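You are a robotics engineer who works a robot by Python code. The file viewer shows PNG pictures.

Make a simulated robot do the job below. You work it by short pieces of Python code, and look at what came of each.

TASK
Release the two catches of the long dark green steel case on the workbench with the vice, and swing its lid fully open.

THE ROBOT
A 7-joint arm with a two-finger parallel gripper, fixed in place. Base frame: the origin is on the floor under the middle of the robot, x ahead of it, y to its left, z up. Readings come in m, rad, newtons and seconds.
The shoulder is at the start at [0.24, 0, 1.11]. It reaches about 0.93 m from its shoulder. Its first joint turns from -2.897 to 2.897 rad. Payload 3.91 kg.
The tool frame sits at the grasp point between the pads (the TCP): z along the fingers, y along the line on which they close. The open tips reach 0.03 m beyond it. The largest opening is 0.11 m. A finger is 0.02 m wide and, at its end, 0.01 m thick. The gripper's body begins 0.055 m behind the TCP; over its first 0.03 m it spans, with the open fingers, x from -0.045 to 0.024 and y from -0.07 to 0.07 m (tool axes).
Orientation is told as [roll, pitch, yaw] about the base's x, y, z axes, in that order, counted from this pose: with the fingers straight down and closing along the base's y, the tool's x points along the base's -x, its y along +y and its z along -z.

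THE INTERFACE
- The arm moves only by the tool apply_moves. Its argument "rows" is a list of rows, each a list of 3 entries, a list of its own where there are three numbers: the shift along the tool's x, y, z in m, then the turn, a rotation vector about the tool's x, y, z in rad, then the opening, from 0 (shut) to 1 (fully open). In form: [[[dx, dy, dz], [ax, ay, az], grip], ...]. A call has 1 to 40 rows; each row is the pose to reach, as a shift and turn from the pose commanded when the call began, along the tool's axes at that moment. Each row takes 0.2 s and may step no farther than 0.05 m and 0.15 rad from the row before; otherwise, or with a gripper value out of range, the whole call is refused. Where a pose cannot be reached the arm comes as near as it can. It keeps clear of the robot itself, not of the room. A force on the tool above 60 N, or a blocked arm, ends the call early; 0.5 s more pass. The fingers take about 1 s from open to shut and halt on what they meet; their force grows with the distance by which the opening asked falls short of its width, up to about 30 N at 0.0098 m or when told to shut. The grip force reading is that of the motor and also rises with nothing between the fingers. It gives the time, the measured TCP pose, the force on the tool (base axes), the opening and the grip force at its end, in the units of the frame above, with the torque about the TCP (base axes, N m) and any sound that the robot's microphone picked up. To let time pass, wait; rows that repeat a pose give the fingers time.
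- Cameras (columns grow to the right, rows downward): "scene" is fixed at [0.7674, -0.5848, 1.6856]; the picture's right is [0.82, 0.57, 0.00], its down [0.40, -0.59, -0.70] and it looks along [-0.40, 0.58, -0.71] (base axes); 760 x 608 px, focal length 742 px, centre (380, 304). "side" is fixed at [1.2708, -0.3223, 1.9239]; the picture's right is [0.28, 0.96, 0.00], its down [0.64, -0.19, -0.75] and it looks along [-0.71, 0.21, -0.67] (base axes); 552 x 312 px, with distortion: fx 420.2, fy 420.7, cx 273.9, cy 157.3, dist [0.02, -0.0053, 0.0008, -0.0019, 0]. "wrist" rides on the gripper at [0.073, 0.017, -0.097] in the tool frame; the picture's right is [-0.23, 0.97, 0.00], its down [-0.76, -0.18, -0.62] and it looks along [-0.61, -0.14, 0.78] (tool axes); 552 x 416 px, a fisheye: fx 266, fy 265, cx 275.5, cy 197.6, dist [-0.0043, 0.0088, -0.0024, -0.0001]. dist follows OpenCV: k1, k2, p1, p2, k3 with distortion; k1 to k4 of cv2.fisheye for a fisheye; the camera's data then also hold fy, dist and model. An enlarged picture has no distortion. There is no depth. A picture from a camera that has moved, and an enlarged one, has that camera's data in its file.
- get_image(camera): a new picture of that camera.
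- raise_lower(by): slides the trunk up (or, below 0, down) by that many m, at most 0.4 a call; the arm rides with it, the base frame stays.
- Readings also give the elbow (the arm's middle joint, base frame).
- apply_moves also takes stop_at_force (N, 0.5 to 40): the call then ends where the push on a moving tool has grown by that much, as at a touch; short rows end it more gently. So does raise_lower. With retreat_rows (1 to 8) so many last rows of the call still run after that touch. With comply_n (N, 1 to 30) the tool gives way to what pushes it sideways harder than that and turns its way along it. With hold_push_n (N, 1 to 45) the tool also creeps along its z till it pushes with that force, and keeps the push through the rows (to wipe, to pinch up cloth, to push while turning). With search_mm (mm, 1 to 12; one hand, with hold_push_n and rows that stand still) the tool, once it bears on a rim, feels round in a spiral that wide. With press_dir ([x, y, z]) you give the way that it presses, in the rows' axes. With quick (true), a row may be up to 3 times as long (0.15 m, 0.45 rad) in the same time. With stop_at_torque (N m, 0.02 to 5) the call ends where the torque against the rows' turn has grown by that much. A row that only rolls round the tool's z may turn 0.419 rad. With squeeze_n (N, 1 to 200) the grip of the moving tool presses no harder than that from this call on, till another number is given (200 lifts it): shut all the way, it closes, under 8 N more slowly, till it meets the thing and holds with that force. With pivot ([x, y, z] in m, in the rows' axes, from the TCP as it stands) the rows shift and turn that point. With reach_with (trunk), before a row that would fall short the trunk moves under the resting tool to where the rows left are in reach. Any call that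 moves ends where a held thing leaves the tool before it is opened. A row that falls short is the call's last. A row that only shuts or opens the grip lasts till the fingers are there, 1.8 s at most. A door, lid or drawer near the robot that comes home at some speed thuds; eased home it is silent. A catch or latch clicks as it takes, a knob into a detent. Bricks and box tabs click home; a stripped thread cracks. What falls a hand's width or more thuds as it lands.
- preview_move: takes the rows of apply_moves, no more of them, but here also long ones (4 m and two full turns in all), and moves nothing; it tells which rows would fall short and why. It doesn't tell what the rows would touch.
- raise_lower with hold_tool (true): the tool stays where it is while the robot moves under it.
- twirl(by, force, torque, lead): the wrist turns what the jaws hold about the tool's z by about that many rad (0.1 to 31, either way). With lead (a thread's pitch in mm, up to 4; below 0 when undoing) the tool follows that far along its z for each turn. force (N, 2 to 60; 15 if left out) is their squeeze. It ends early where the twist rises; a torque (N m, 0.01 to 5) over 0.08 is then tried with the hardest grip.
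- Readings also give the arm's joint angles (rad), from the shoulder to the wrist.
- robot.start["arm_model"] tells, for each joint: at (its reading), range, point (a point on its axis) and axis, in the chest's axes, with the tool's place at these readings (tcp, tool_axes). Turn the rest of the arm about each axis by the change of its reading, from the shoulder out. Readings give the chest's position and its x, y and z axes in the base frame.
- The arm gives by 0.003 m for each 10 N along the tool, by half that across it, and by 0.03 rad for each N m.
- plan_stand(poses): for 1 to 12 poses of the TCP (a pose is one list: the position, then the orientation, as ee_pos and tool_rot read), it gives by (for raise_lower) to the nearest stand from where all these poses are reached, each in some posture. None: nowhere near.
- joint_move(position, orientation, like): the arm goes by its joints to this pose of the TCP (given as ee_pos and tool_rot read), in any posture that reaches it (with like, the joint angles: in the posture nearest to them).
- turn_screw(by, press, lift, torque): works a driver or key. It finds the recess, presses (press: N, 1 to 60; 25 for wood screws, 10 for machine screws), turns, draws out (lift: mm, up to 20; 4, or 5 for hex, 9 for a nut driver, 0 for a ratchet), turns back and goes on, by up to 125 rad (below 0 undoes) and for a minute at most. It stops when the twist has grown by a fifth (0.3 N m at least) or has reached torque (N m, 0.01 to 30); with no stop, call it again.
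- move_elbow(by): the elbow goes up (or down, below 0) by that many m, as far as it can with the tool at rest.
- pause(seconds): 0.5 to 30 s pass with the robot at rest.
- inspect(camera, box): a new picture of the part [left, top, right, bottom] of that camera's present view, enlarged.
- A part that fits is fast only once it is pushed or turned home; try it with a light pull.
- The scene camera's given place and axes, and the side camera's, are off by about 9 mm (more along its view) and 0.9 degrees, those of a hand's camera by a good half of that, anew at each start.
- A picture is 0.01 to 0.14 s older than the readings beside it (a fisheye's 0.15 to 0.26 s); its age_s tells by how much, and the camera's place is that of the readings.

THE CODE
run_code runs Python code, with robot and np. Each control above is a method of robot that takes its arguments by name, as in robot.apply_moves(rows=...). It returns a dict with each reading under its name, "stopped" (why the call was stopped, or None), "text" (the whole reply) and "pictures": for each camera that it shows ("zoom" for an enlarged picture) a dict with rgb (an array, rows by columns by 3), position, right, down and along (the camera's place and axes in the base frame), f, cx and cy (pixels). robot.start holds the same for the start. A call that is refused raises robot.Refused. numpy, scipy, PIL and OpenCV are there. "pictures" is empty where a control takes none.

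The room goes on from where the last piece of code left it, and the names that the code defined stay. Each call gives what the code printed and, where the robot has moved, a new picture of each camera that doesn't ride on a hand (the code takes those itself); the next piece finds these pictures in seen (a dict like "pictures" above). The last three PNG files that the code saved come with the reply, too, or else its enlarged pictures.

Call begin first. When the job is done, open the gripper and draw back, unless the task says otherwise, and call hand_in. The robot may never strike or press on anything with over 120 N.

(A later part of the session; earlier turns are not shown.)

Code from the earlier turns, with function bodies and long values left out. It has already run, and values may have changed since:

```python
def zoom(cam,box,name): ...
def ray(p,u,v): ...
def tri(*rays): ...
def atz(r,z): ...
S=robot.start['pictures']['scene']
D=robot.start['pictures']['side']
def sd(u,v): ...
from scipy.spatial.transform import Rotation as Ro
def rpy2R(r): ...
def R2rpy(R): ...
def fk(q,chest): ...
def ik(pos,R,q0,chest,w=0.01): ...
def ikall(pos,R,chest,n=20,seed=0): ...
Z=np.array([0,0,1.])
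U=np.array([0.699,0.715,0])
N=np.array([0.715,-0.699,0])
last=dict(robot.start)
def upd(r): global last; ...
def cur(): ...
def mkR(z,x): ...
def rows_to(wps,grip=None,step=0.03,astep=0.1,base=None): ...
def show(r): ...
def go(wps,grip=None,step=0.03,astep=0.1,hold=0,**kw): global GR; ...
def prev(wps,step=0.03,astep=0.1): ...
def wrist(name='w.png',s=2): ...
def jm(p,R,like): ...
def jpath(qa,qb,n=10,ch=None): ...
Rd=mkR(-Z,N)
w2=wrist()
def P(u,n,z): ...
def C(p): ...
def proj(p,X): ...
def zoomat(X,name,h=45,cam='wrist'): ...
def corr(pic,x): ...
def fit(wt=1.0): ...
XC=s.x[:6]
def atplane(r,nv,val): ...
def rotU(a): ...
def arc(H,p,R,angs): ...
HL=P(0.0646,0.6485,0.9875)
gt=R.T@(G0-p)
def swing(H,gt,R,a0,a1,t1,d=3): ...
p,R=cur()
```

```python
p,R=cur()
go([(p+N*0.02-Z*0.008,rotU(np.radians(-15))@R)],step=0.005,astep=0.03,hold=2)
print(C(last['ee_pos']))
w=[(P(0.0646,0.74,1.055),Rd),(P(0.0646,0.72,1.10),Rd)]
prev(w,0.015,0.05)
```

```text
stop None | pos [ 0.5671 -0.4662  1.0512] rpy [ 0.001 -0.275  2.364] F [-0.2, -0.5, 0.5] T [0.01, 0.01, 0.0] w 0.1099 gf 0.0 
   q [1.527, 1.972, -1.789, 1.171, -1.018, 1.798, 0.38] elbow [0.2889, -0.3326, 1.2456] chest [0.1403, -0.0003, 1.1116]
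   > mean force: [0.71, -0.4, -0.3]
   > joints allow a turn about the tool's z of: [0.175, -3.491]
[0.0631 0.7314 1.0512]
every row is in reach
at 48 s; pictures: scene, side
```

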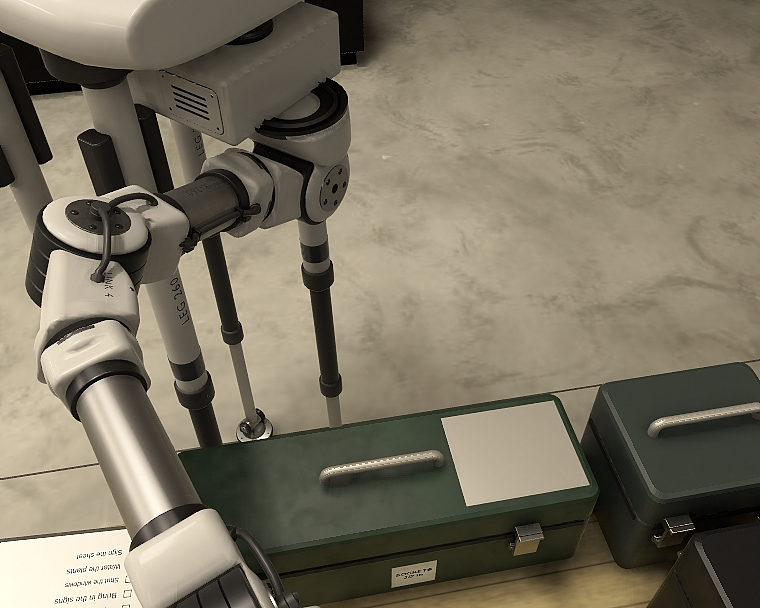

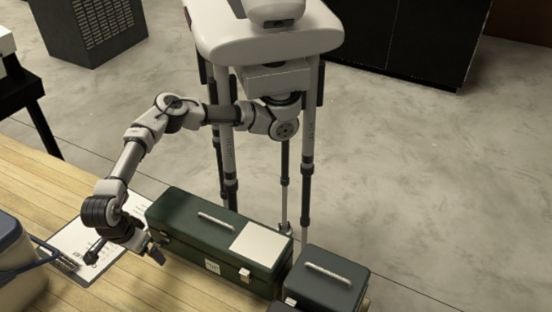

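```python
go(w,step=0.015,astep=0.05,hold=1)
go([(P(0.13,0.68,1.11),mkR(-Z,N*0.6+U*0.8))],hold=4)
z13=zoomat(P(0.064,0.665,1.0),'z1.png',45)
w5=wrist()
z11=zoom('scene',[215,545,305,608],'z2.png')
```

```text
stop None | pos [ 0.5583 -0.4567  1.0991] rpy [ 0.    -0.004  2.367] F [-0.4, 0.6, 1.0] T [0.01, -0.02, -0.01] w 0.1099 gf 0.1 
   q [1.724, 1.953, -1.496, 1.433, -1.201, 1.695, 0.52] elbow [0.2236, -0.3343, 1.2504] chest [0.1402, -0.0003, 1.1129]
   > joints allow a turn about the tool's z of: [0.175, -3.491]
stop None | pos [ 0.579  -0.3825  1.1095] rpy [ 0.003  0.002 -2.99 ] F [-0.1, -0.2, 0.1] T [-0.02, -0.01, 0.0] w 0.1099 gf 0.1 
   q [1.71, 1.909, -1.363, 1.613, -1.222, 1.749, -0.18] elbow [0.2255, -0.3374, 1.2385] chest [0.1402, -0.0002, 1.1129]
   > mean force: [0.01, 0.09, 0.02]
   > joints allow a turn about the tool's z of: [0.524, -2.793]
at 54 s; pictures: scene, side, z1.png, w.png, z2.png
```

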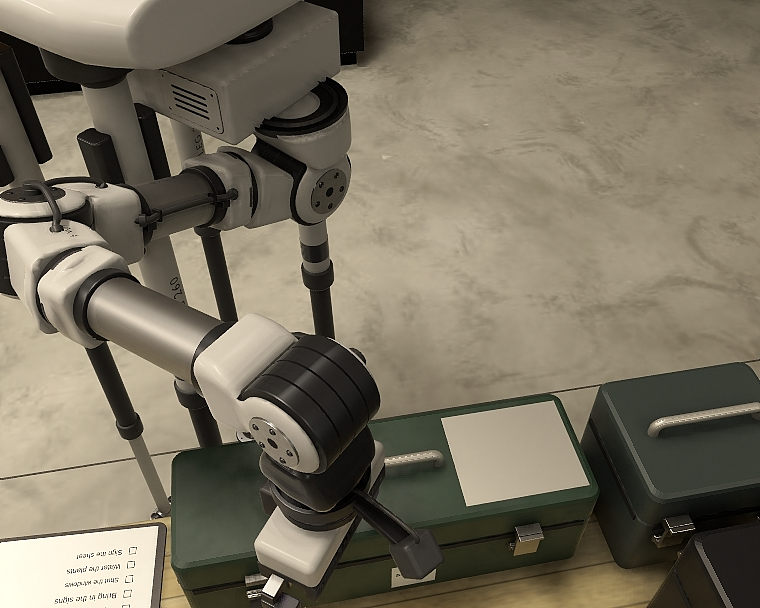

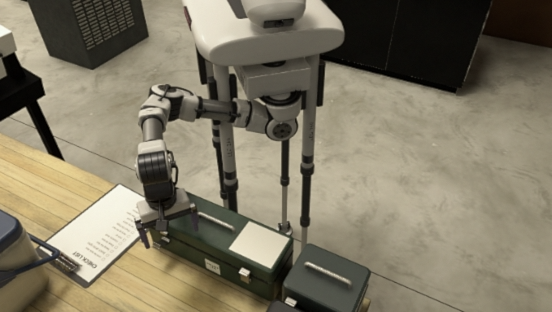

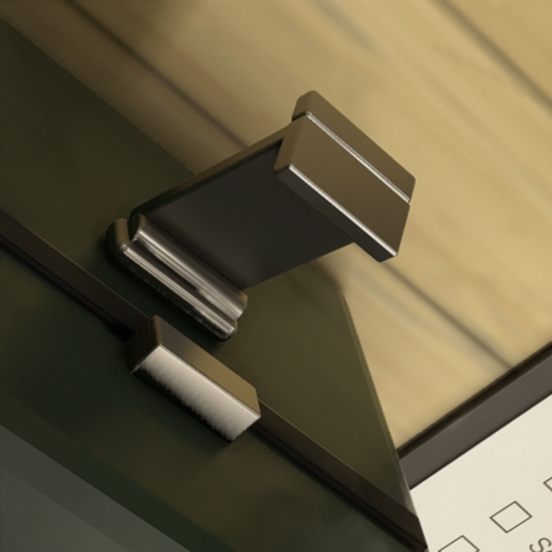

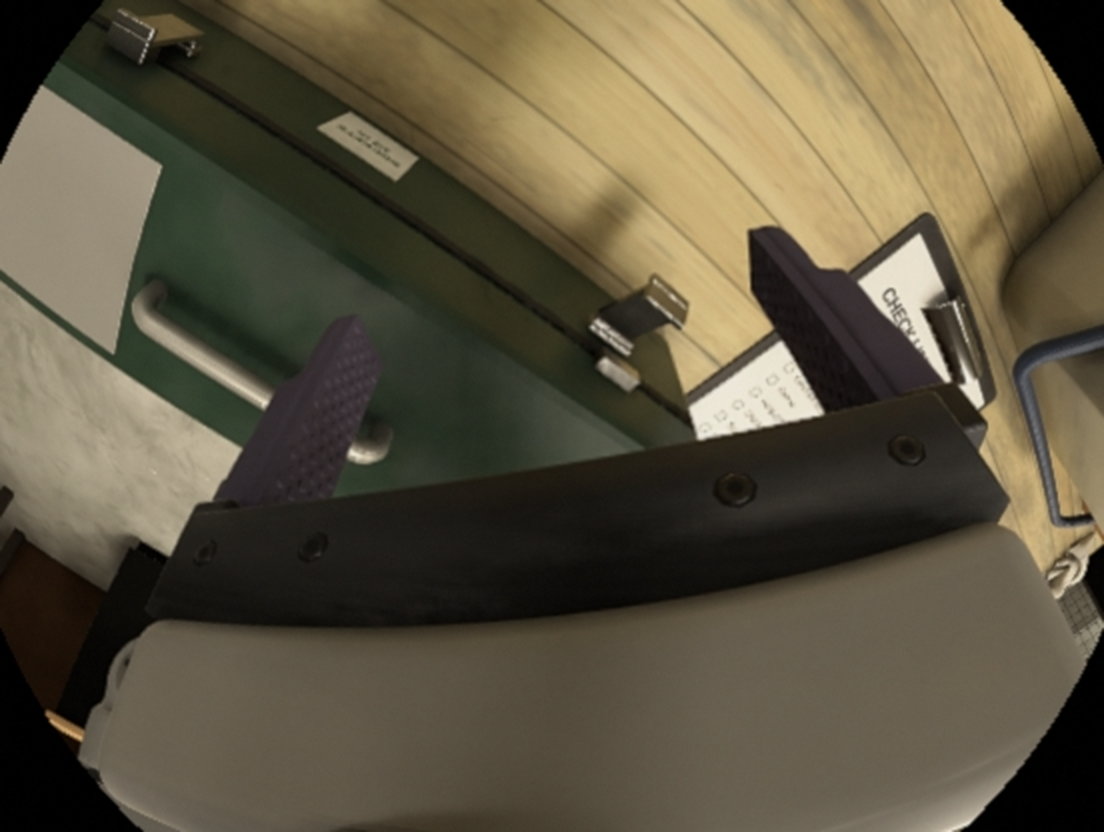

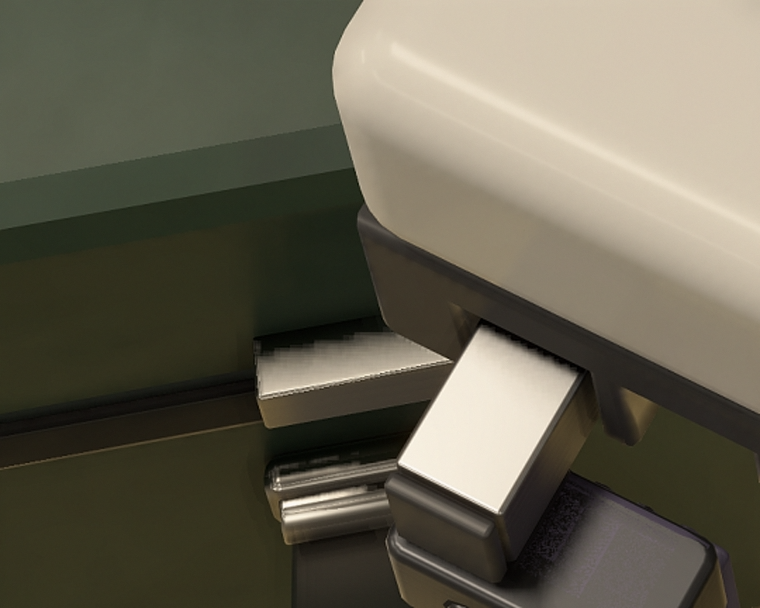

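```python
zc_=corr(z13,XC)
a=C(atplane(ray(zc_,306,115),U,0.076));b=C(atplane(ray(zc_,289,165),U,0.076));print(a,b)
print('angle',np.degrees(np.arctan2(a[1]-0.6485,a[2]-0.9872)-np.arctan2(0.6531-0.6485,1.0246-0.9872)))
w2c=corr(w2,XC)
print('black box top corner',C(tri(ray(S,698,533),ray(D,272,303))[0]))
print('black bottom corners',C(atz(ray(w2c,118,122),0.94)),C(atz(ray(w2c,75,14),0.94)))
go([(P(0.30,0.685,1.12),Rd)],hold=4)
w6=wrist()
z14=zoomat(P(0.324,0.65,1.005),'z1.png',40)
```

```text
[0.076  0.6842 0.9993] [0.076  0.6791 1.0073]
angle 64.29917304172942
black box top corner [0.4397 0.72   1.0989]
black bottom corners [0.4184 0.7179 0.94  ] [0.4148 0.8843 0.94  ]
stop None | pos [ 0.6986 -0.264   1.1207] rpy [ 0.001 -0.001  2.367] F [0.4, 1.1, 1.0] T [0.01, 0.01, 0.0] w 0.1099 gf 0.0 
   q [1.351, 2.014, -1.468, 1.518, -1.131, 1.688, 0.991] elbow [0.346, -0.3057, 1.2705] chest [0.1402, -0.0002, 1.1132]
   > mean force: [0.19, -0.03, 0.06]
   > joints allow a turn about the tool's z of: [0.175, -4.014]
at 57 s; pictures: scene, side, w.png, z1.png
```

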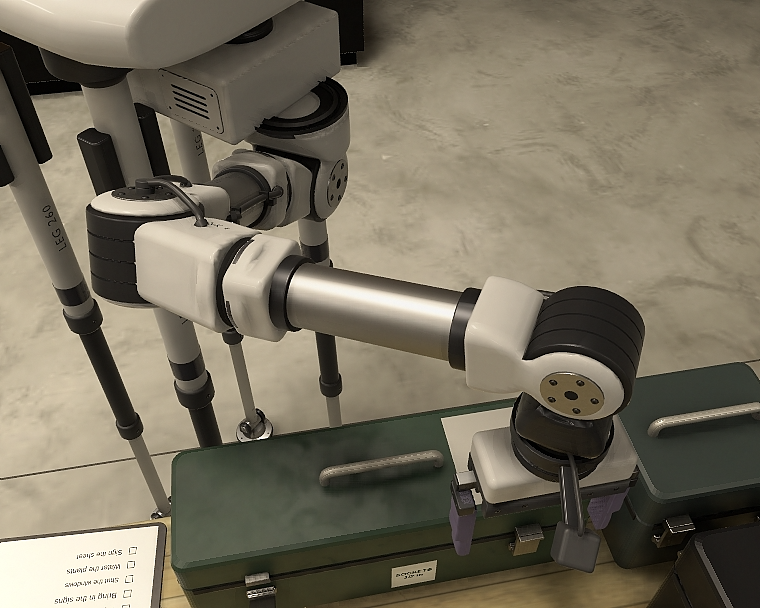

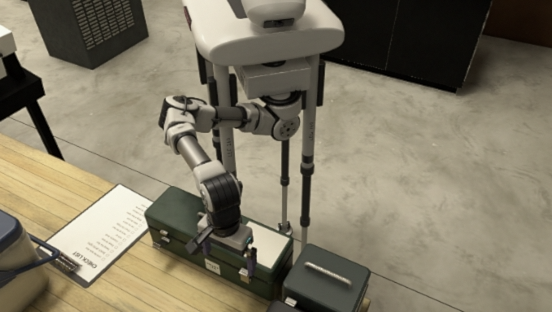

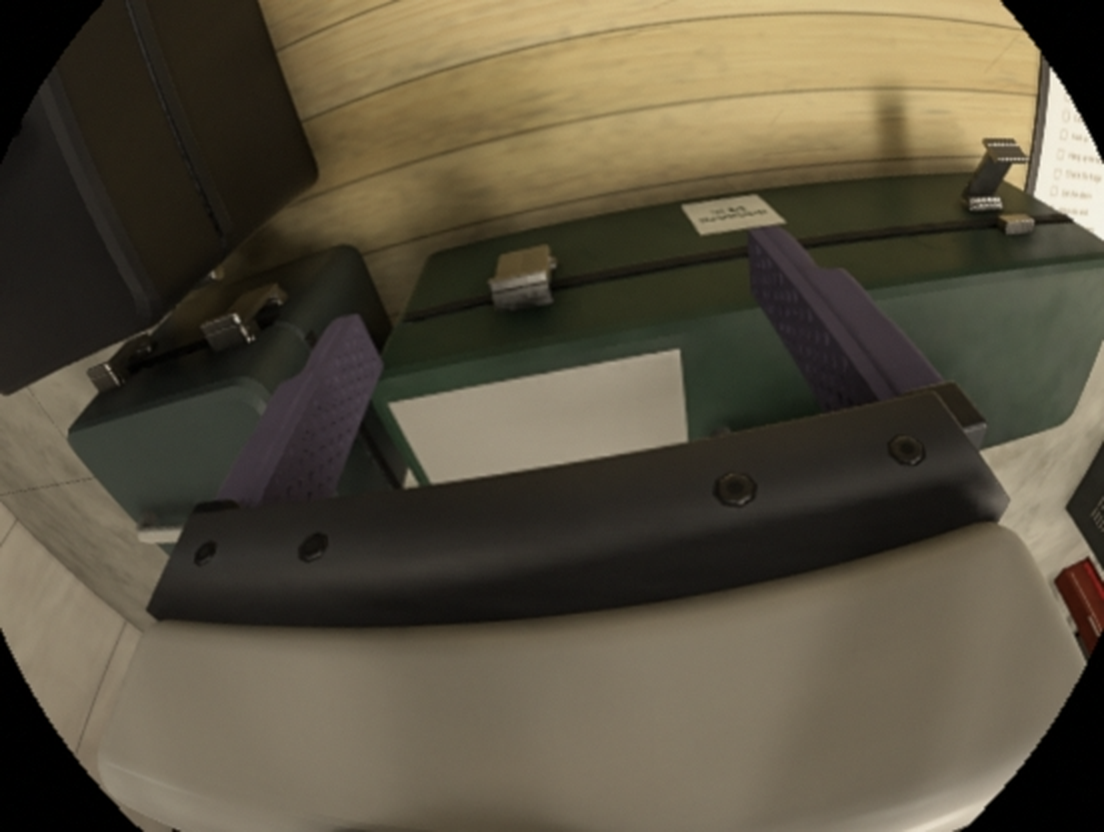

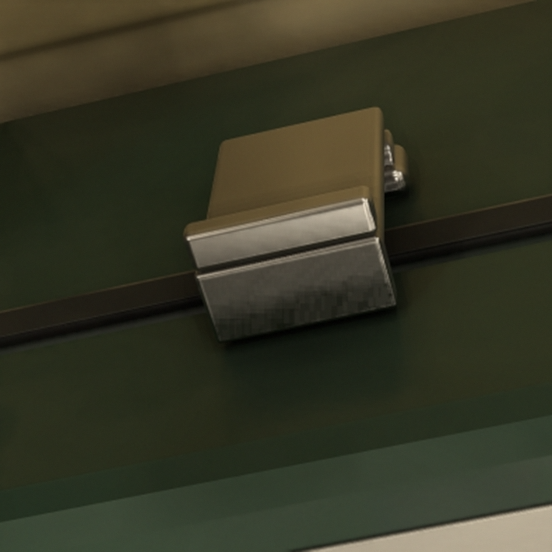

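```python
zc_=corr(z14,XC)
for n,a in [('hookback+',(221,341)),('hookback-',(396,305)),('hookfront+',(197,275)),('hookfront-',(379,237)),('lip+',(188,238)),('lip-',(369,199))]:
    print(n,C(atz(ray(zc_,*a),1.0248)))
w5c=corr(w5,XC);w6c=corr(w6,XC)
print('paper FL',[ (C(x),e) for x,e in [tri(ray(w5c,162/2-.25,166/2-.25),ray(w6c,680/2-.25,350/2-.25),ray(w2c,460/2-.25,401/2-.25))]])
zl=C(tri(ray(w5c,162/2-.25,166/2-.25),ray(w6c,680/2-.25,350/2-.25),ray(w2c,460/2-.25,401/2-.25))[0])[2]
print('paper FR',C(atz(ray(w6c,389/2-.25,403/2-.25),zl)),'paper BL',C(atz(ray(w5c,115/2-.25,353/2-.25),zl)))
print('black box top corner',C(tri(ray(w6c,150/2,322/2),ray(w2c,103/2,378/2))[0]))
print('black box bottom corner',C(tri(ray(w6c,317/2,176/2),ray(w2c,236/2,245/2))[0]))
```

```text
hookback+ [0.3314 0.6479 1.0248]
hookback- [0.3085 0.6477 1.0248]
hookfront+ [0.3315 0.6576 1.0248]
hookfront- [0.3083 0.6573 1.0248]
lip+ [0.3311 0.6626 1.0248]
lip- [0.3083 0.6624 1.0248]
paper FL [(array([0.2624, 0.6312, 1.0506]), [0.0005429462326905502, 0.0003252808598796533, 0.0007032220678490881])]
paper FR [0.3831 0.6327 1.0506] paper BL [0.2637 0.5327 1.0506]
black box top corner [0.4688 0.7045 1.0589]
black box bottom corner [0.438  0.7129 0.9154]
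at 57 s; pictures: none, as the robot has not moved
```

```python
dyaw=-0.0168
Rz_=Ro.from_rotvec([0,0,dyaw]).as_matrix()
U2=Rz_@U;N2=Rz_@N;print(C(U2),C(N2))
Rd2=mkR(-Z,N2)
go([(P(0.320,0.664,1.10),Rd2)],grip=0.37,hold=3)
go([(P(0.320,0.664,1.066),Rd2)],step=0.01,hold=2)
print(C(last['ee_pos']))
r=go([(P(0.320,0.6635,1.042),Rd2)],step=0.003,stop_at_force=4,hold=2)
print(C(last['ee_pos']))
z10=zoomat(P(0.32,0.659,1.02),'z1.png',60)
```

```text
[0.9997 0.0168 0.    ] [-0.0168  0.9997  0.    ]
stop None | pos [ 0.6984 -0.2359  1.0996] rpy [0.003 0.002 2.354] F [-1.2, -0.8, 0.0] T [-0.06, 0.05, 0.03] w 0.0863 gf 0.2 
   q [1.342, 1.953, -1.429, 1.609, -1.182, 1.688, 1.107] elbow [0.3512, -0.3141, 1.251] chest [0.1405, -0.0002, 1.1117]
   > mean force: [-0.17, 0.31, -0.08]
   > joints allow a turn about the tool's z of: [0.698, -4.189]
stop None | pos [ 0.698  -0.2344  1.0661] rpy [-0.004  0.004  2.347] F [0.0, 0.1, -0.1] T [-0.02, -0.02, -0.01] w 0.0503 gf 0.1 
   q [1.351, 1.915, -1.468, 1.66, -1.22, 1.632, 1.133] elbow [0.3481, -0.3226, 1.2348] chest [0.1404, -0.0002, 1.1117]
   > mean force: [0.17, -0.18, -0.04]
   > joints allow a turn about the tool's z of: [1.047, -4.189]
[0.3203 0.6629 1.0661]
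stop None | pos [ 0.699  -0.2351  1.0437] rpy [-0.006 -0.007  2.357] F [0.3, -0.3, -0.5] T [0.04, 0.01, -0.01] w 0.0411 gf 0.1 
   q [1.349, 1.883, -1.501, 1.677, -1.244, 1.604, 1.129] elbow [0.3479, -0.3261, 1.2248] chest [0.1404, -0.0002, 1.1117]
   > mean force: [-0.04, -0.06, -0.09]
   > joints allow a turn about the tool's z of: [1.571, -4.189]
[0.3205 0.6641 1.0437]
at 62 s; pictures: scene, side, z1.png
```

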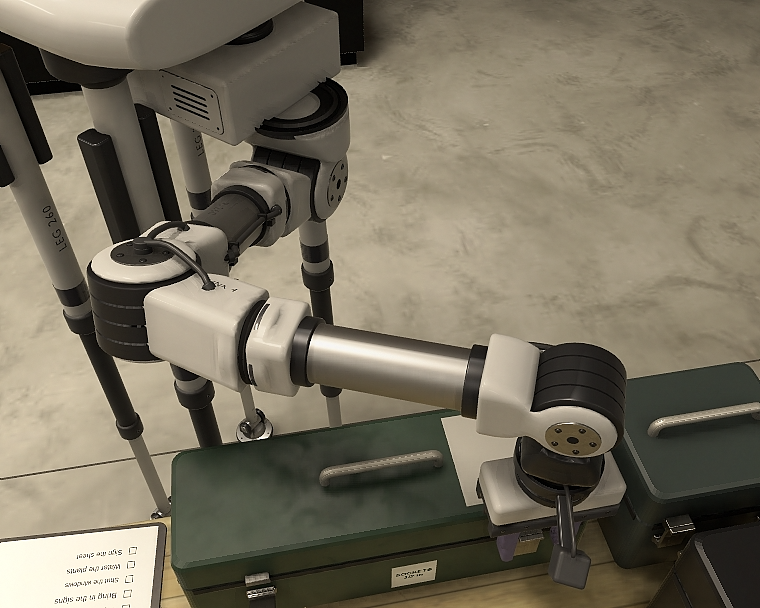

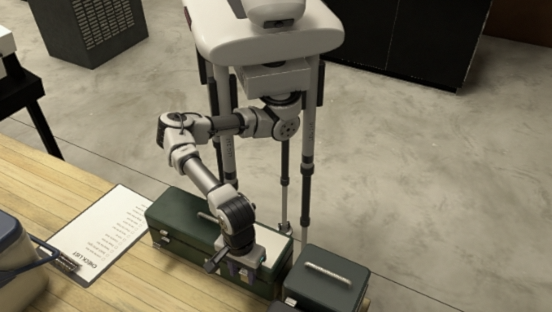

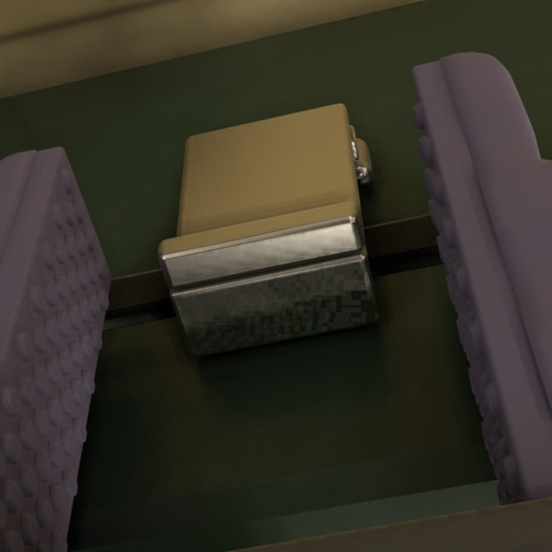

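```python
go([(P(0.3195,0.6635,1.0415),Rd2)],hold=2)
r=go([cur()],grip=0.0,hold=6,squeeze_n=22)
print(C(last['ee_pos']))
def rotU(a): return Ro.from_rotvec(U2*a).as_matrix()
HR=P(0.320,0.6528,0.9875)
p,R=cur()
w=arc(HR,p,R,np.radians(np.arange(2,19,2)))
p1,R1=w[-1]
gt=R.T@(HR+N2*0.0055+Z*0.033-p);print(gt)
def swing(H,gt,R,a0,a1,t1,d=3):
    n=int(np.ceil(abs(a1-a0)/d));w=[]
    for i in range(1,n+1):
        a=a0+(a1-a0)*i/n;Rt=rotU(np.radians(t1*i/n))@R
        w.append((H+rotU(np.radians(a))@(N2*0.0055+Z*0.033)-Rt@gt,Rt))
    return w
prev(w+swing(HR,gt,R1,18,66,0))
z10=zoomat(P(0.32,0.659,1.02),'z1.png',60)
```

```text
stop None | pos [ 0.6981 -0.2362  1.0396] rpy [0.005 0.001 2.346] F [0.0, 0.3, -0.1] T [0.01, 0.02, 0.0] w 0.0411 gf 0.0 
   q [1.351, 1.887, -1.506, 1.684, -1.251, 1.602, 1.141] elbow [0.349, -0.3271, 1.2271] chest [0.1404, -0.0002, 1.1117]
   > mean force: [0.14, 0.02, 0.0]
   > joints allow a turn about the tool's z of: [1.571, -4.189]
stop None | pos [ 0.6987 -0.2352  1.0401] rpy [0.001 0.002 2.35 ] F [0.7, 2.8, 0.0] T [0.04, -0.01, 0.0] w 0.0241 gf 18.2 
   q [1.351, 1.885, -1.504, 1.682, -1.251, 1.6, 1.14] elbow [0.349, -0.3271, 1.2271] chest [0.1405, 0.0, 1.1117]
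   > mean force: [0.78, 1.65, -0.12]
   > joints allow a turn about the tool's z of: [1.571, -4.189]
[0.3202 0.664  1.0401]
[-0.0058  0.0005  0.0196]
every row is in reach
at 66 s; pictures: scene, side, z1.png
```

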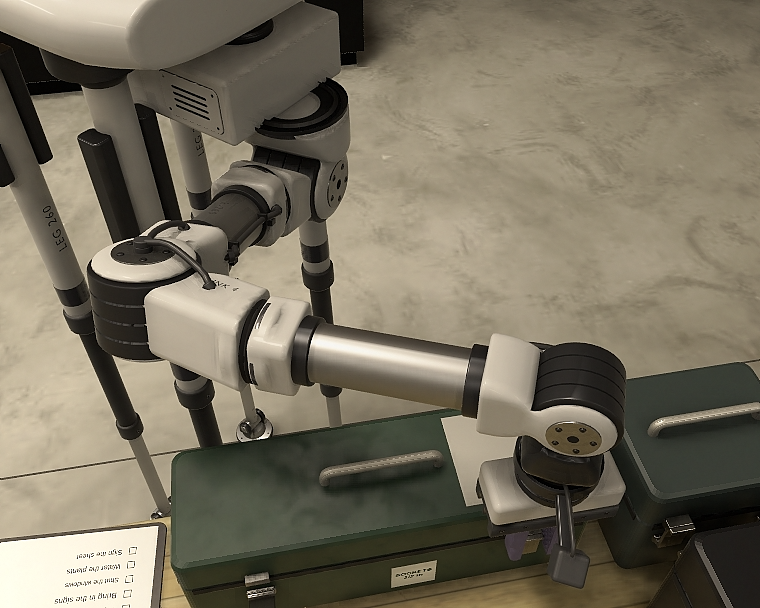

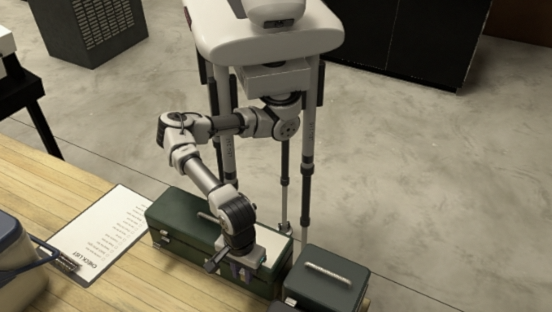

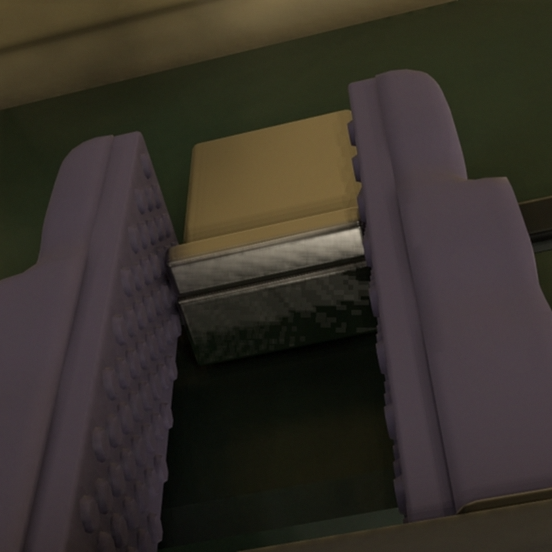

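```python
r=go(w,stop_at_force=18,hold=2)
print(C(last['ee_pos']))
if r['stopped'] is None:
    p,R=cur()
    r=go(swing(HR,gt,R,18,60,0),stop_at_force=12,hold=2,squeeze_n=12)
    print(C(last['ee_pos']))
z10=zoomat(P(0.32,0.675,1.0),'z1.png',70)
z11=zoom('side',[215,250,275,300],'z2.png')
```

```text
stop None | pos [ 0.7096 -0.2444  1.0347] rpy [ 0.002 -0.312  2.349] F [1.6, 1.8, 1.5] T [0.01, 0.05, -0.04] w 0.0241 gf 18.2 
   q [1.216, 1.813, -1.553, 1.37, -1.075, 1.813, 0.997] elbow [0.3941, -0.3158, 1.1973] chest [0.1405, 0.0, 1.1117]
   > mean force: [1.7, 2.16, 1.15]
   > joints allow a turn about the tool's z of: [2.094, -4.014]
[0.3213 0.6782 1.0347]
stop None | pos [ 0.7211 -0.258   1.0168] rpy [ 0.    -0.318  2.353] F [1.8, 4.2, 1.4] T [0.12, 0.08, 0.0] w 0.0242 gf 12.0 
   q [1.185, 1.785, -1.581, 1.302, -1.105, 1.81, 0.946] elbow [0.4037, -0.3132, 1.1892] chest [0.1404, 0.0001, 1.1117]
   > mean force: [0.98, 3.34, 2.1]
   > joints allow a turn about the tool's z of: [2.269, -4.014]
[0.3196 0.6959 1.0168]
at 72 s; pictures: scene, side, z1.png, z2.png
```

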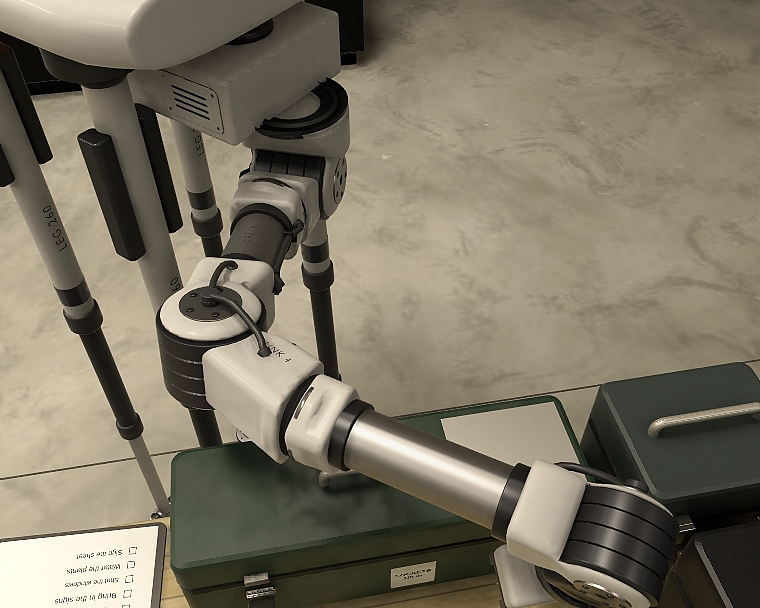

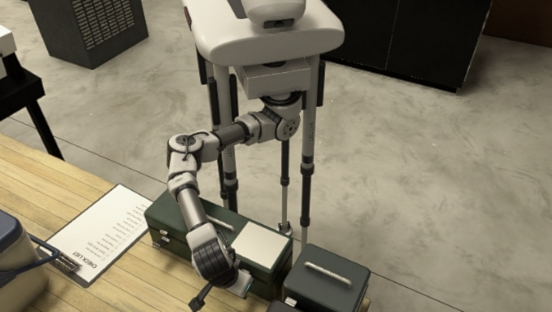

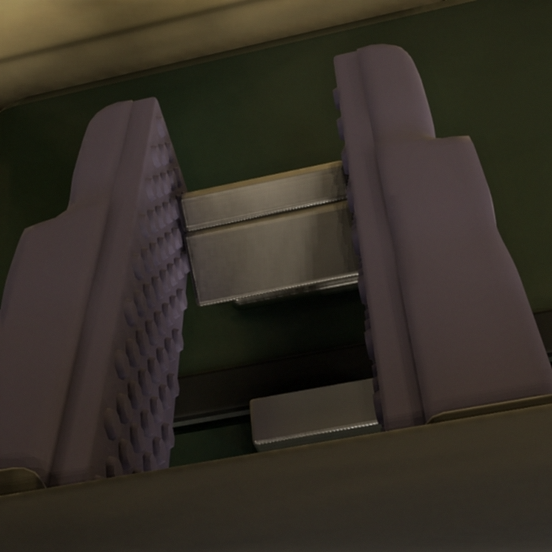

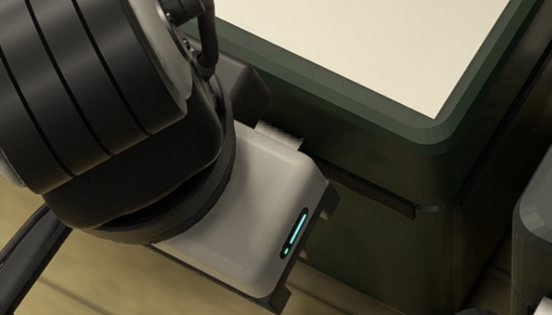

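```python
p,R=cur()
r=go(swing(HR,gt,R,60,72,0,2),stop_at_force=5,hold=2)
print(C(last['ee_pos']))
r=go([cur()],grip=0.4,hold=4)
p,R=cur()
w=[(p-R[:,2]*0.02+Z*0.015,rotU(np.radians(-6))@R),(P(0.31,0.70,1.075),Rd2),(P(0.25,0.68,1.12),Rd2)]
prev(w,0.015,0.05)
go(w,step=0.015,astep=0.05,hold=3)
go([cur()],grip=1.0,hold=4)
w7=wrist()
z11=zoom('scene',[480,495,580,575],'z2.png')
```

```text
stop stopped in row 4: the force on the tool changed by as much as was asked; the commanded pose now lies on the row's line, as far along as the tool got | pos [ 0.7202 -0.2588  1.0145] rpy [ 0.001 -0.309  2.353] F [4.0, 1.3, 0.0] T [-0.04, -0.09, 0.05] w 0.0239 gf 12.1 
   q [1.187, 1.784, -1.583, 1.306, -1.112, 1.801, 0.946] elbow [0.4047, -0.312, 1.1853] chest [0.1406, -0.0001, 1.1116]
   > joints allow a turn about the tool's z of: [2.269, -4.014]
   > stopped in row 4: the force on the tool changed by as much as was asked; the commanded pose now lies on the row's line, as far along as the tool got
[0.3184 0.6958 1.0145]
stop None | pos [ 0.7197 -0.2586  1.0139] rpy [ 0.009 -0.311  2.343] F [-0.5, -0.9, 0.5] T [0.0, -0.01, 0.03] w 0.0439 gf 0.1 
   q [1.187, 1.785, -1.587, 1.311, -1.112, 1.803, 0.955] elbow [0.4047, -0.312, 1.1853] chest [0.1404, -0.0002, 1.1117]
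   > mean force: [1.22, -0.03, -0.13]
   > joints allow a turn about the tool's z of: [2.269, -4.014]
every row is in reach
stop None | pos [ 0.6591 -0.2974  1.1221] rpy [-0.003 -0.005  2.347] F [-0.8, -0.5, 0.2] T [0.0, -0.02, 0.01] w 0.0439 gf 0.2 
   q [1.47, 1.972, -1.403, 1.569, -1.161, 1.728, 0.96] elbow [0.3092, -0.3235, 1.2592] chest [0.1403, -0.0002, 1.1117]
   > mean force: [-0.1, -0.19, -0.25]
   > joints allow a turn about the tool's z of: [0.0, -4.014]
stop None | pos [ 0.6593 -0.2973  1.1219] rpy [-0.001 -0.005  2.347] F [1.0, 0.6, -0.2] T [-0.01, 0.01, 0.0] w 0.11 gf 0.1 
   q [1.47, 1.972, -1.403, 1.569, -1.161, 1.728, 0.96] elbow [0.3092, -0.3235, 1.2592] chest [0.1404, -0.0002, 1.1117]
   > mean force: [-0.07, -0.09, 0.09]
   > joints allow a turn about the tool's z of: [0.0, -4.014]
at 80 s; pictures: scene, side, w.png, z2.png
```

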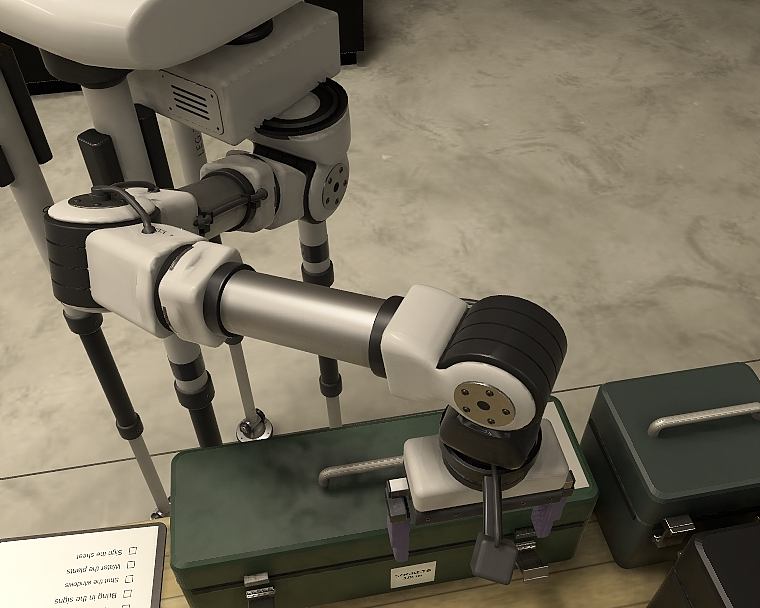

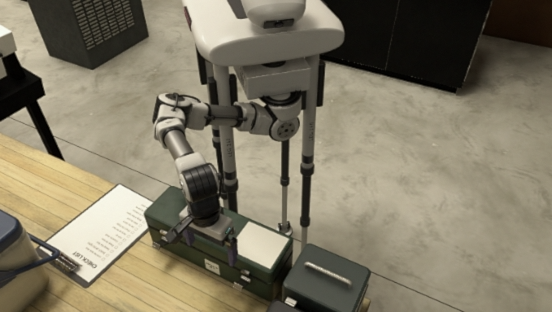

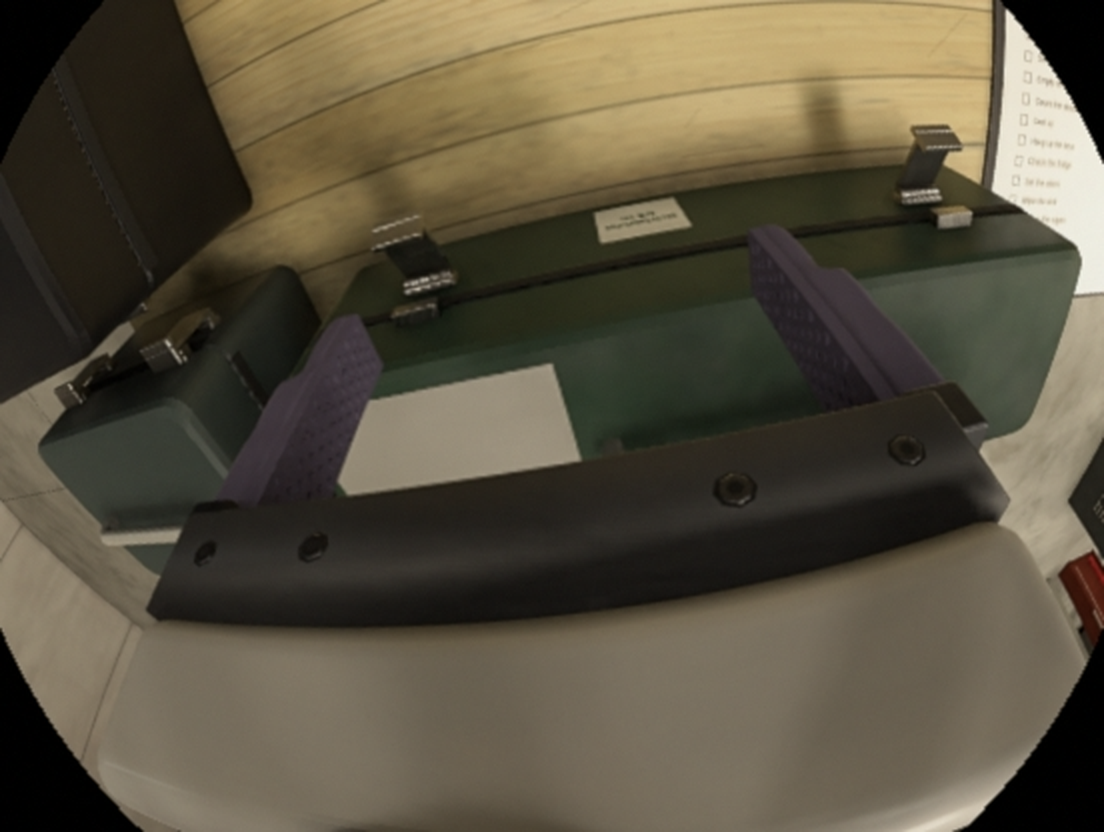

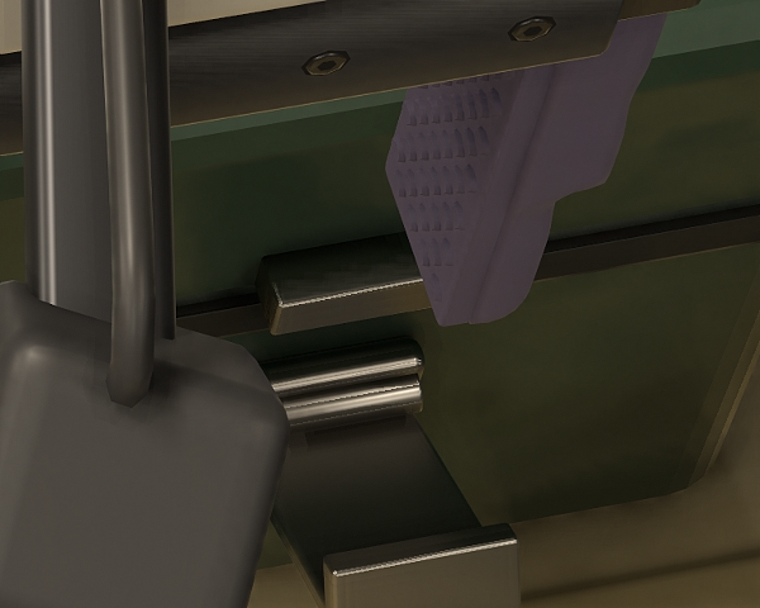

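```python
Rh=mkR(-Z,U2)
w=[(P(0.24,0.64,1.15),mkR(-Z,U2+N2)),(P(0.21,0.60,1.15),Rh)]
prev(w)
go(w,hold=4)
w8=wrist()
z15=zoomat(P(0.19,0.585,1.06),'z1.png',100)
```

```text
every row is in reach
stop None | pos [ 0.5776 -0.2704  1.1469] rpy [ 0.002  0.006 -2.36 ] F [-0.3, -0.7, -0.8] T [0.0, -0.01, 0.01] w 0.11 gf 0.0 
   q [1.674, 1.902, -1.175, 1.833, -1.133, 1.838, -0.494] elbow [0.2382, -0.3371, 1.2398] chest [0.1404, -0.0002, 1.1122]
   > mean force: [0.1, 0.04, -0.18]
   > joints allow a turn about the tool's z of: [0.349, -2.443]
at 84 s; pictures: scene, side, w.png, z1.png
```

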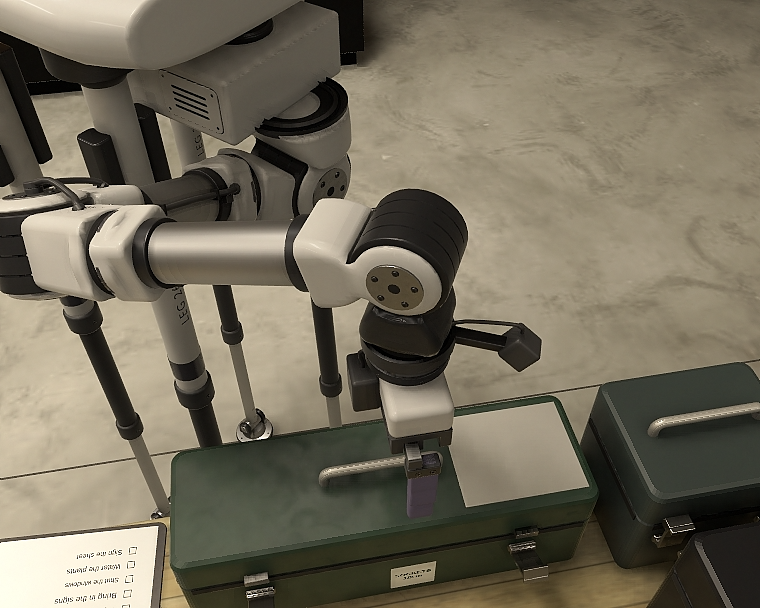

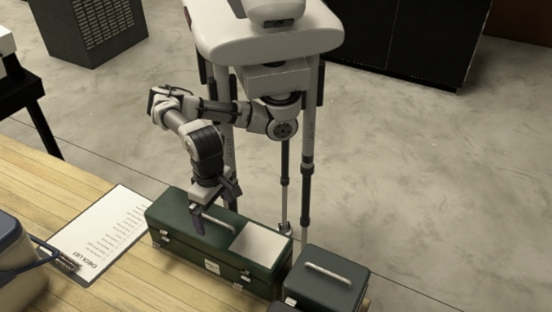

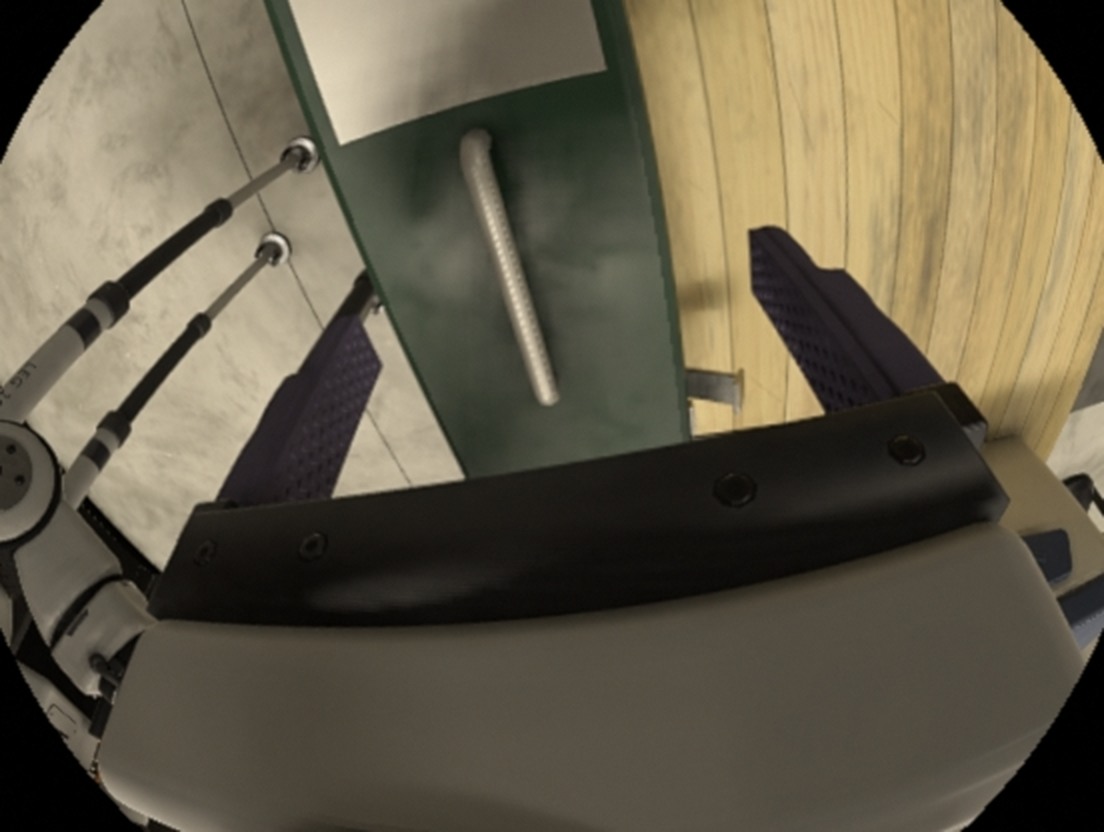

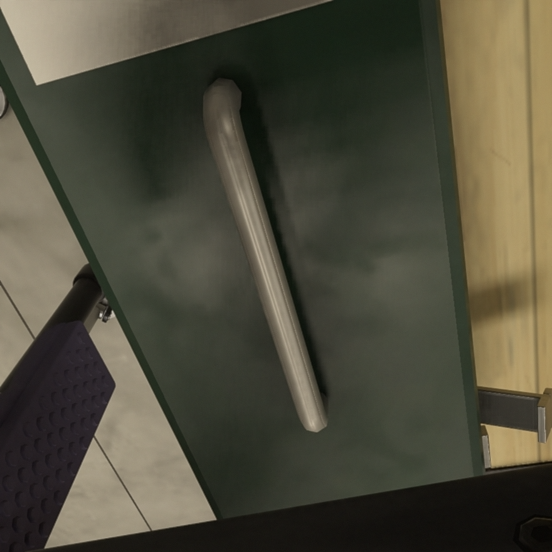

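```python
w=[(P(0.20,0.51,1.135),mkR(-Z,U2*0.3-N2))]
prev(w)
go(w,hold=4)
w9=wrist()
z16=zoomat(P(0.19,0.54,1.04),'z1.png',120)
```

```text
every row is in reach
stop None | pos [ 0.5032 -0.2137  1.1342] rpy [-0.003 -0.001 -1.079] F [-0.1, -0.5, -0.3] T [0.03, -0.01, -0.01] w 0.11 gf 0.0 
   q [1.845, 1.881, -1.058, 2.138, -1.023, 1.805, -1.621] elbow [0.1796, -0.3334, 1.2386] chest [0.1405, 0.0002, 1.1123]
   > mean force: [0.17, 0.16, -0.13]
   > joints allow a turn about the tool's z of: [0.175, -1.396]
at 88 s; pictures: scene, side, w.png, z1.png
```

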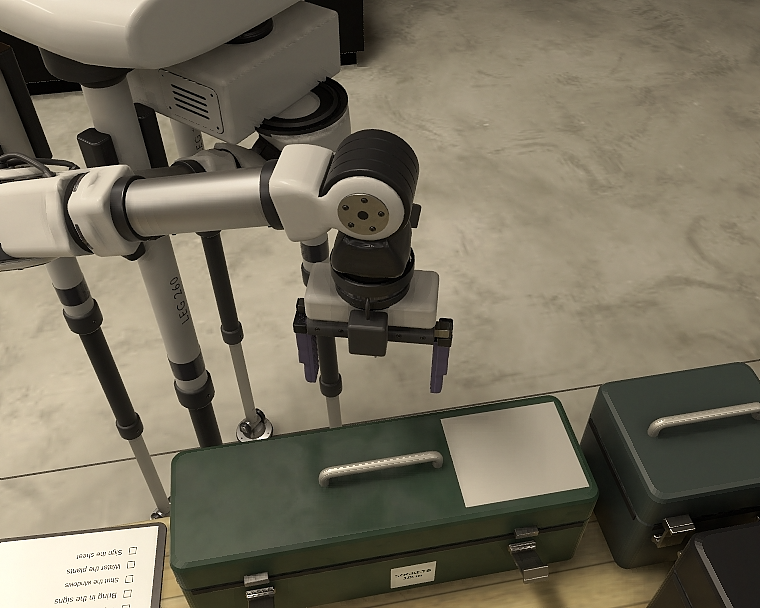

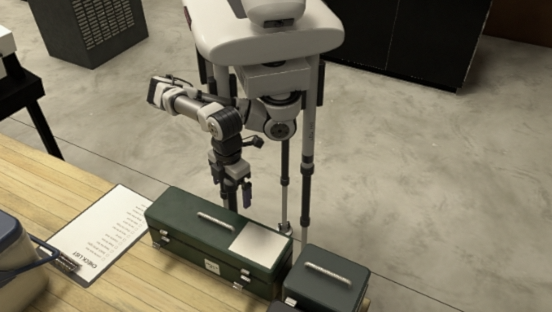

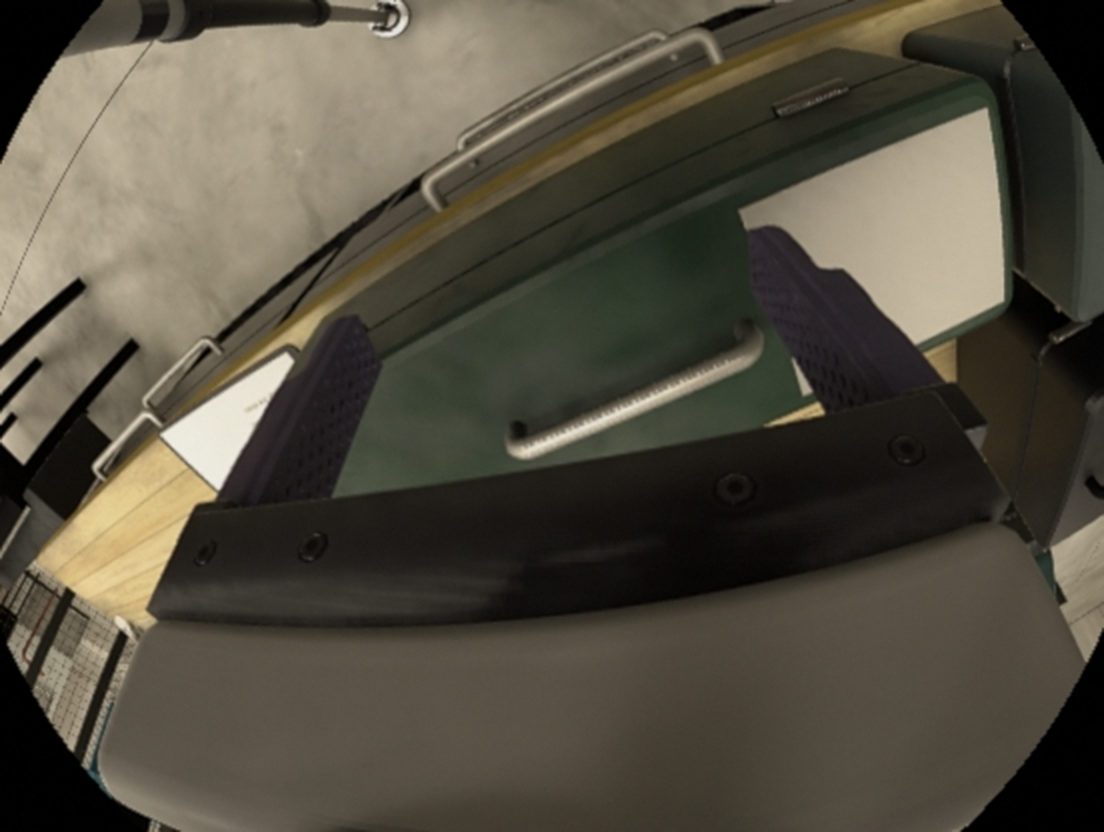

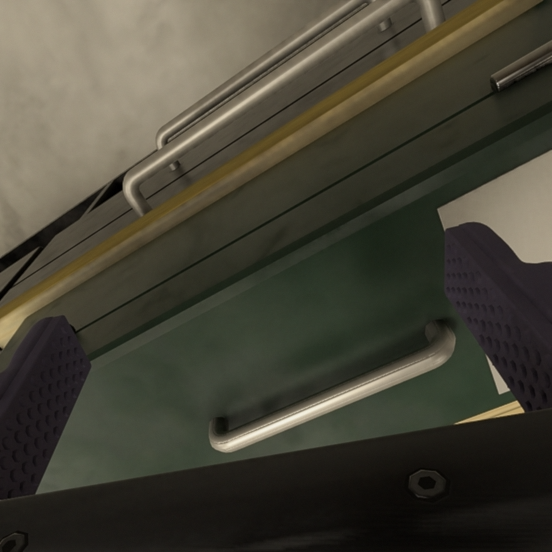

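```python
def Q(u,n,z): return U2*u+N2*n+Z*z
def CQ(p): p=np.array(p);return np.array([p@U2,p@N2,p[2]])
z17=zoom('wrist',[375,20,440,85],'z1.png')
z18=zoom('wrist',[240,125,400,255],'z2.png')
w8c=corr(w8,XC);w9c=corr(w9,XC);z15c=corr(z15,XC);z16c=corr(z16,XC)
h=lambda a,b:(a/2-.25,b/2-.25)
X,e=tri(ray(z15c,37,85),ray(z16c,438,208));print('paper BL',CQ(X),e)
X,e=tri(ray(w8c,*h(606,69)),ray(z16c,499,394));print('paper FL',CQ(X),e)
print('hinge catches',CQ(HL),CQ(HR))
def line2d(rs):
    # intersect rays projected on the (n,z) plane
    A=[];b=[]
    for o,d in rs:
        o=CQ(o)[1:];d=CQ(d)[1:];m=np.array([-d[1],d[0]]);m/=np.linalg.norm(m);A.append(m);b.append(m@o)
    A=np.array(A);b=np.array(b);x=np.linalg.lstsq(A,b,rcond=None)[0];return x,A@x-b
print('bar',line2d([ray(z15c,265,270),ray(z15c,296,370),ray(z15c,240,185),ray(z16c,330,400),ray(z16c,400,369),ray(z16c,260,430)]))
print('bar w5',line2d([ray(z15c,265,270),ray(z15c,296,370),ray(w5c,*h(210,362)),ray(z16c,330,400)]))
print('seam',[CQ(atz(ray(z16c,*a),1.012)) for a in [(76,332),(280,213),(490,95)]])
print('hinge',[CQ(atz(ray(z16c,*a),1.012)) for a in [(500,80),(540,58)]])
print('bench edge',[CQ(atz(ray(z16c,*a),0.915)) for a in [(150,228),(400,68)]])
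print('lid edges',[CQ(atz(ray(z15c,*a),1.046)) for a in [(100,280),(215,515),(443,20),(478,380)]])
print('bar ends',[CQ(atz(ray(z16c,*a),1.069)) for a in [(209,436),(456,338)]])
print('bar dia',[CQ(atz(ray(z15c,*a),1.069)) for a in [(251,272),(279,267)]])
```

```text
paper BL [0.2717 0.5293 1.054 ] [1.976756816674901e-05, 1.976756816682747e-05]
paper FL [0.2721 0.6283 1.0542] [0.0005034350022645353, 0.000503435002264536]
hinge catches [0.0755 0.6472 0.9875] [0.3309 0.6472 0.9875]
bar (array([0.5786, 1.0702]), array([ 0.0001,  0.    , -0.0002, -0.0001,  0.0005, -0.0004]))
bar w5 (array([0.5788, 1.0694]), array([ 0.0005,  0.0004, -0.0007, -0.0005]))
seam [array([0.0947, 0.517 , 1.012 ]), array([0.2168, 0.5159, 1.012 ]), array([0.3088, 0.5165, 1.012 ])]
hinge [array([0.3132, 0.5134, 1.012 ]), array([0.3277, 0.5138, 1.012 ])]
bench edge [array([0.1273, 0.5127, 0.915 ]), array([0.2989, 0.5104, 0.915 ])]
lid edges [array([0.2108, 0.5167, 1.046 ]), array([0.0882, 0.5166, 1.046 ]), array([0.2602, 0.6415, 1.046 ]), array([0.1376, 0.6424, 1.046 ])]
bar ends [array([0.1472, 0.5716, 1.069 ]), array([0.2607, 0.5755, 1.069 ])]
bar dia [array([0.2113, 0.5739, 1.069 ]), array([0.211 , 0.5827, 1.069 ])]
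at 88 s; pictures: z1.png, z2.png
```

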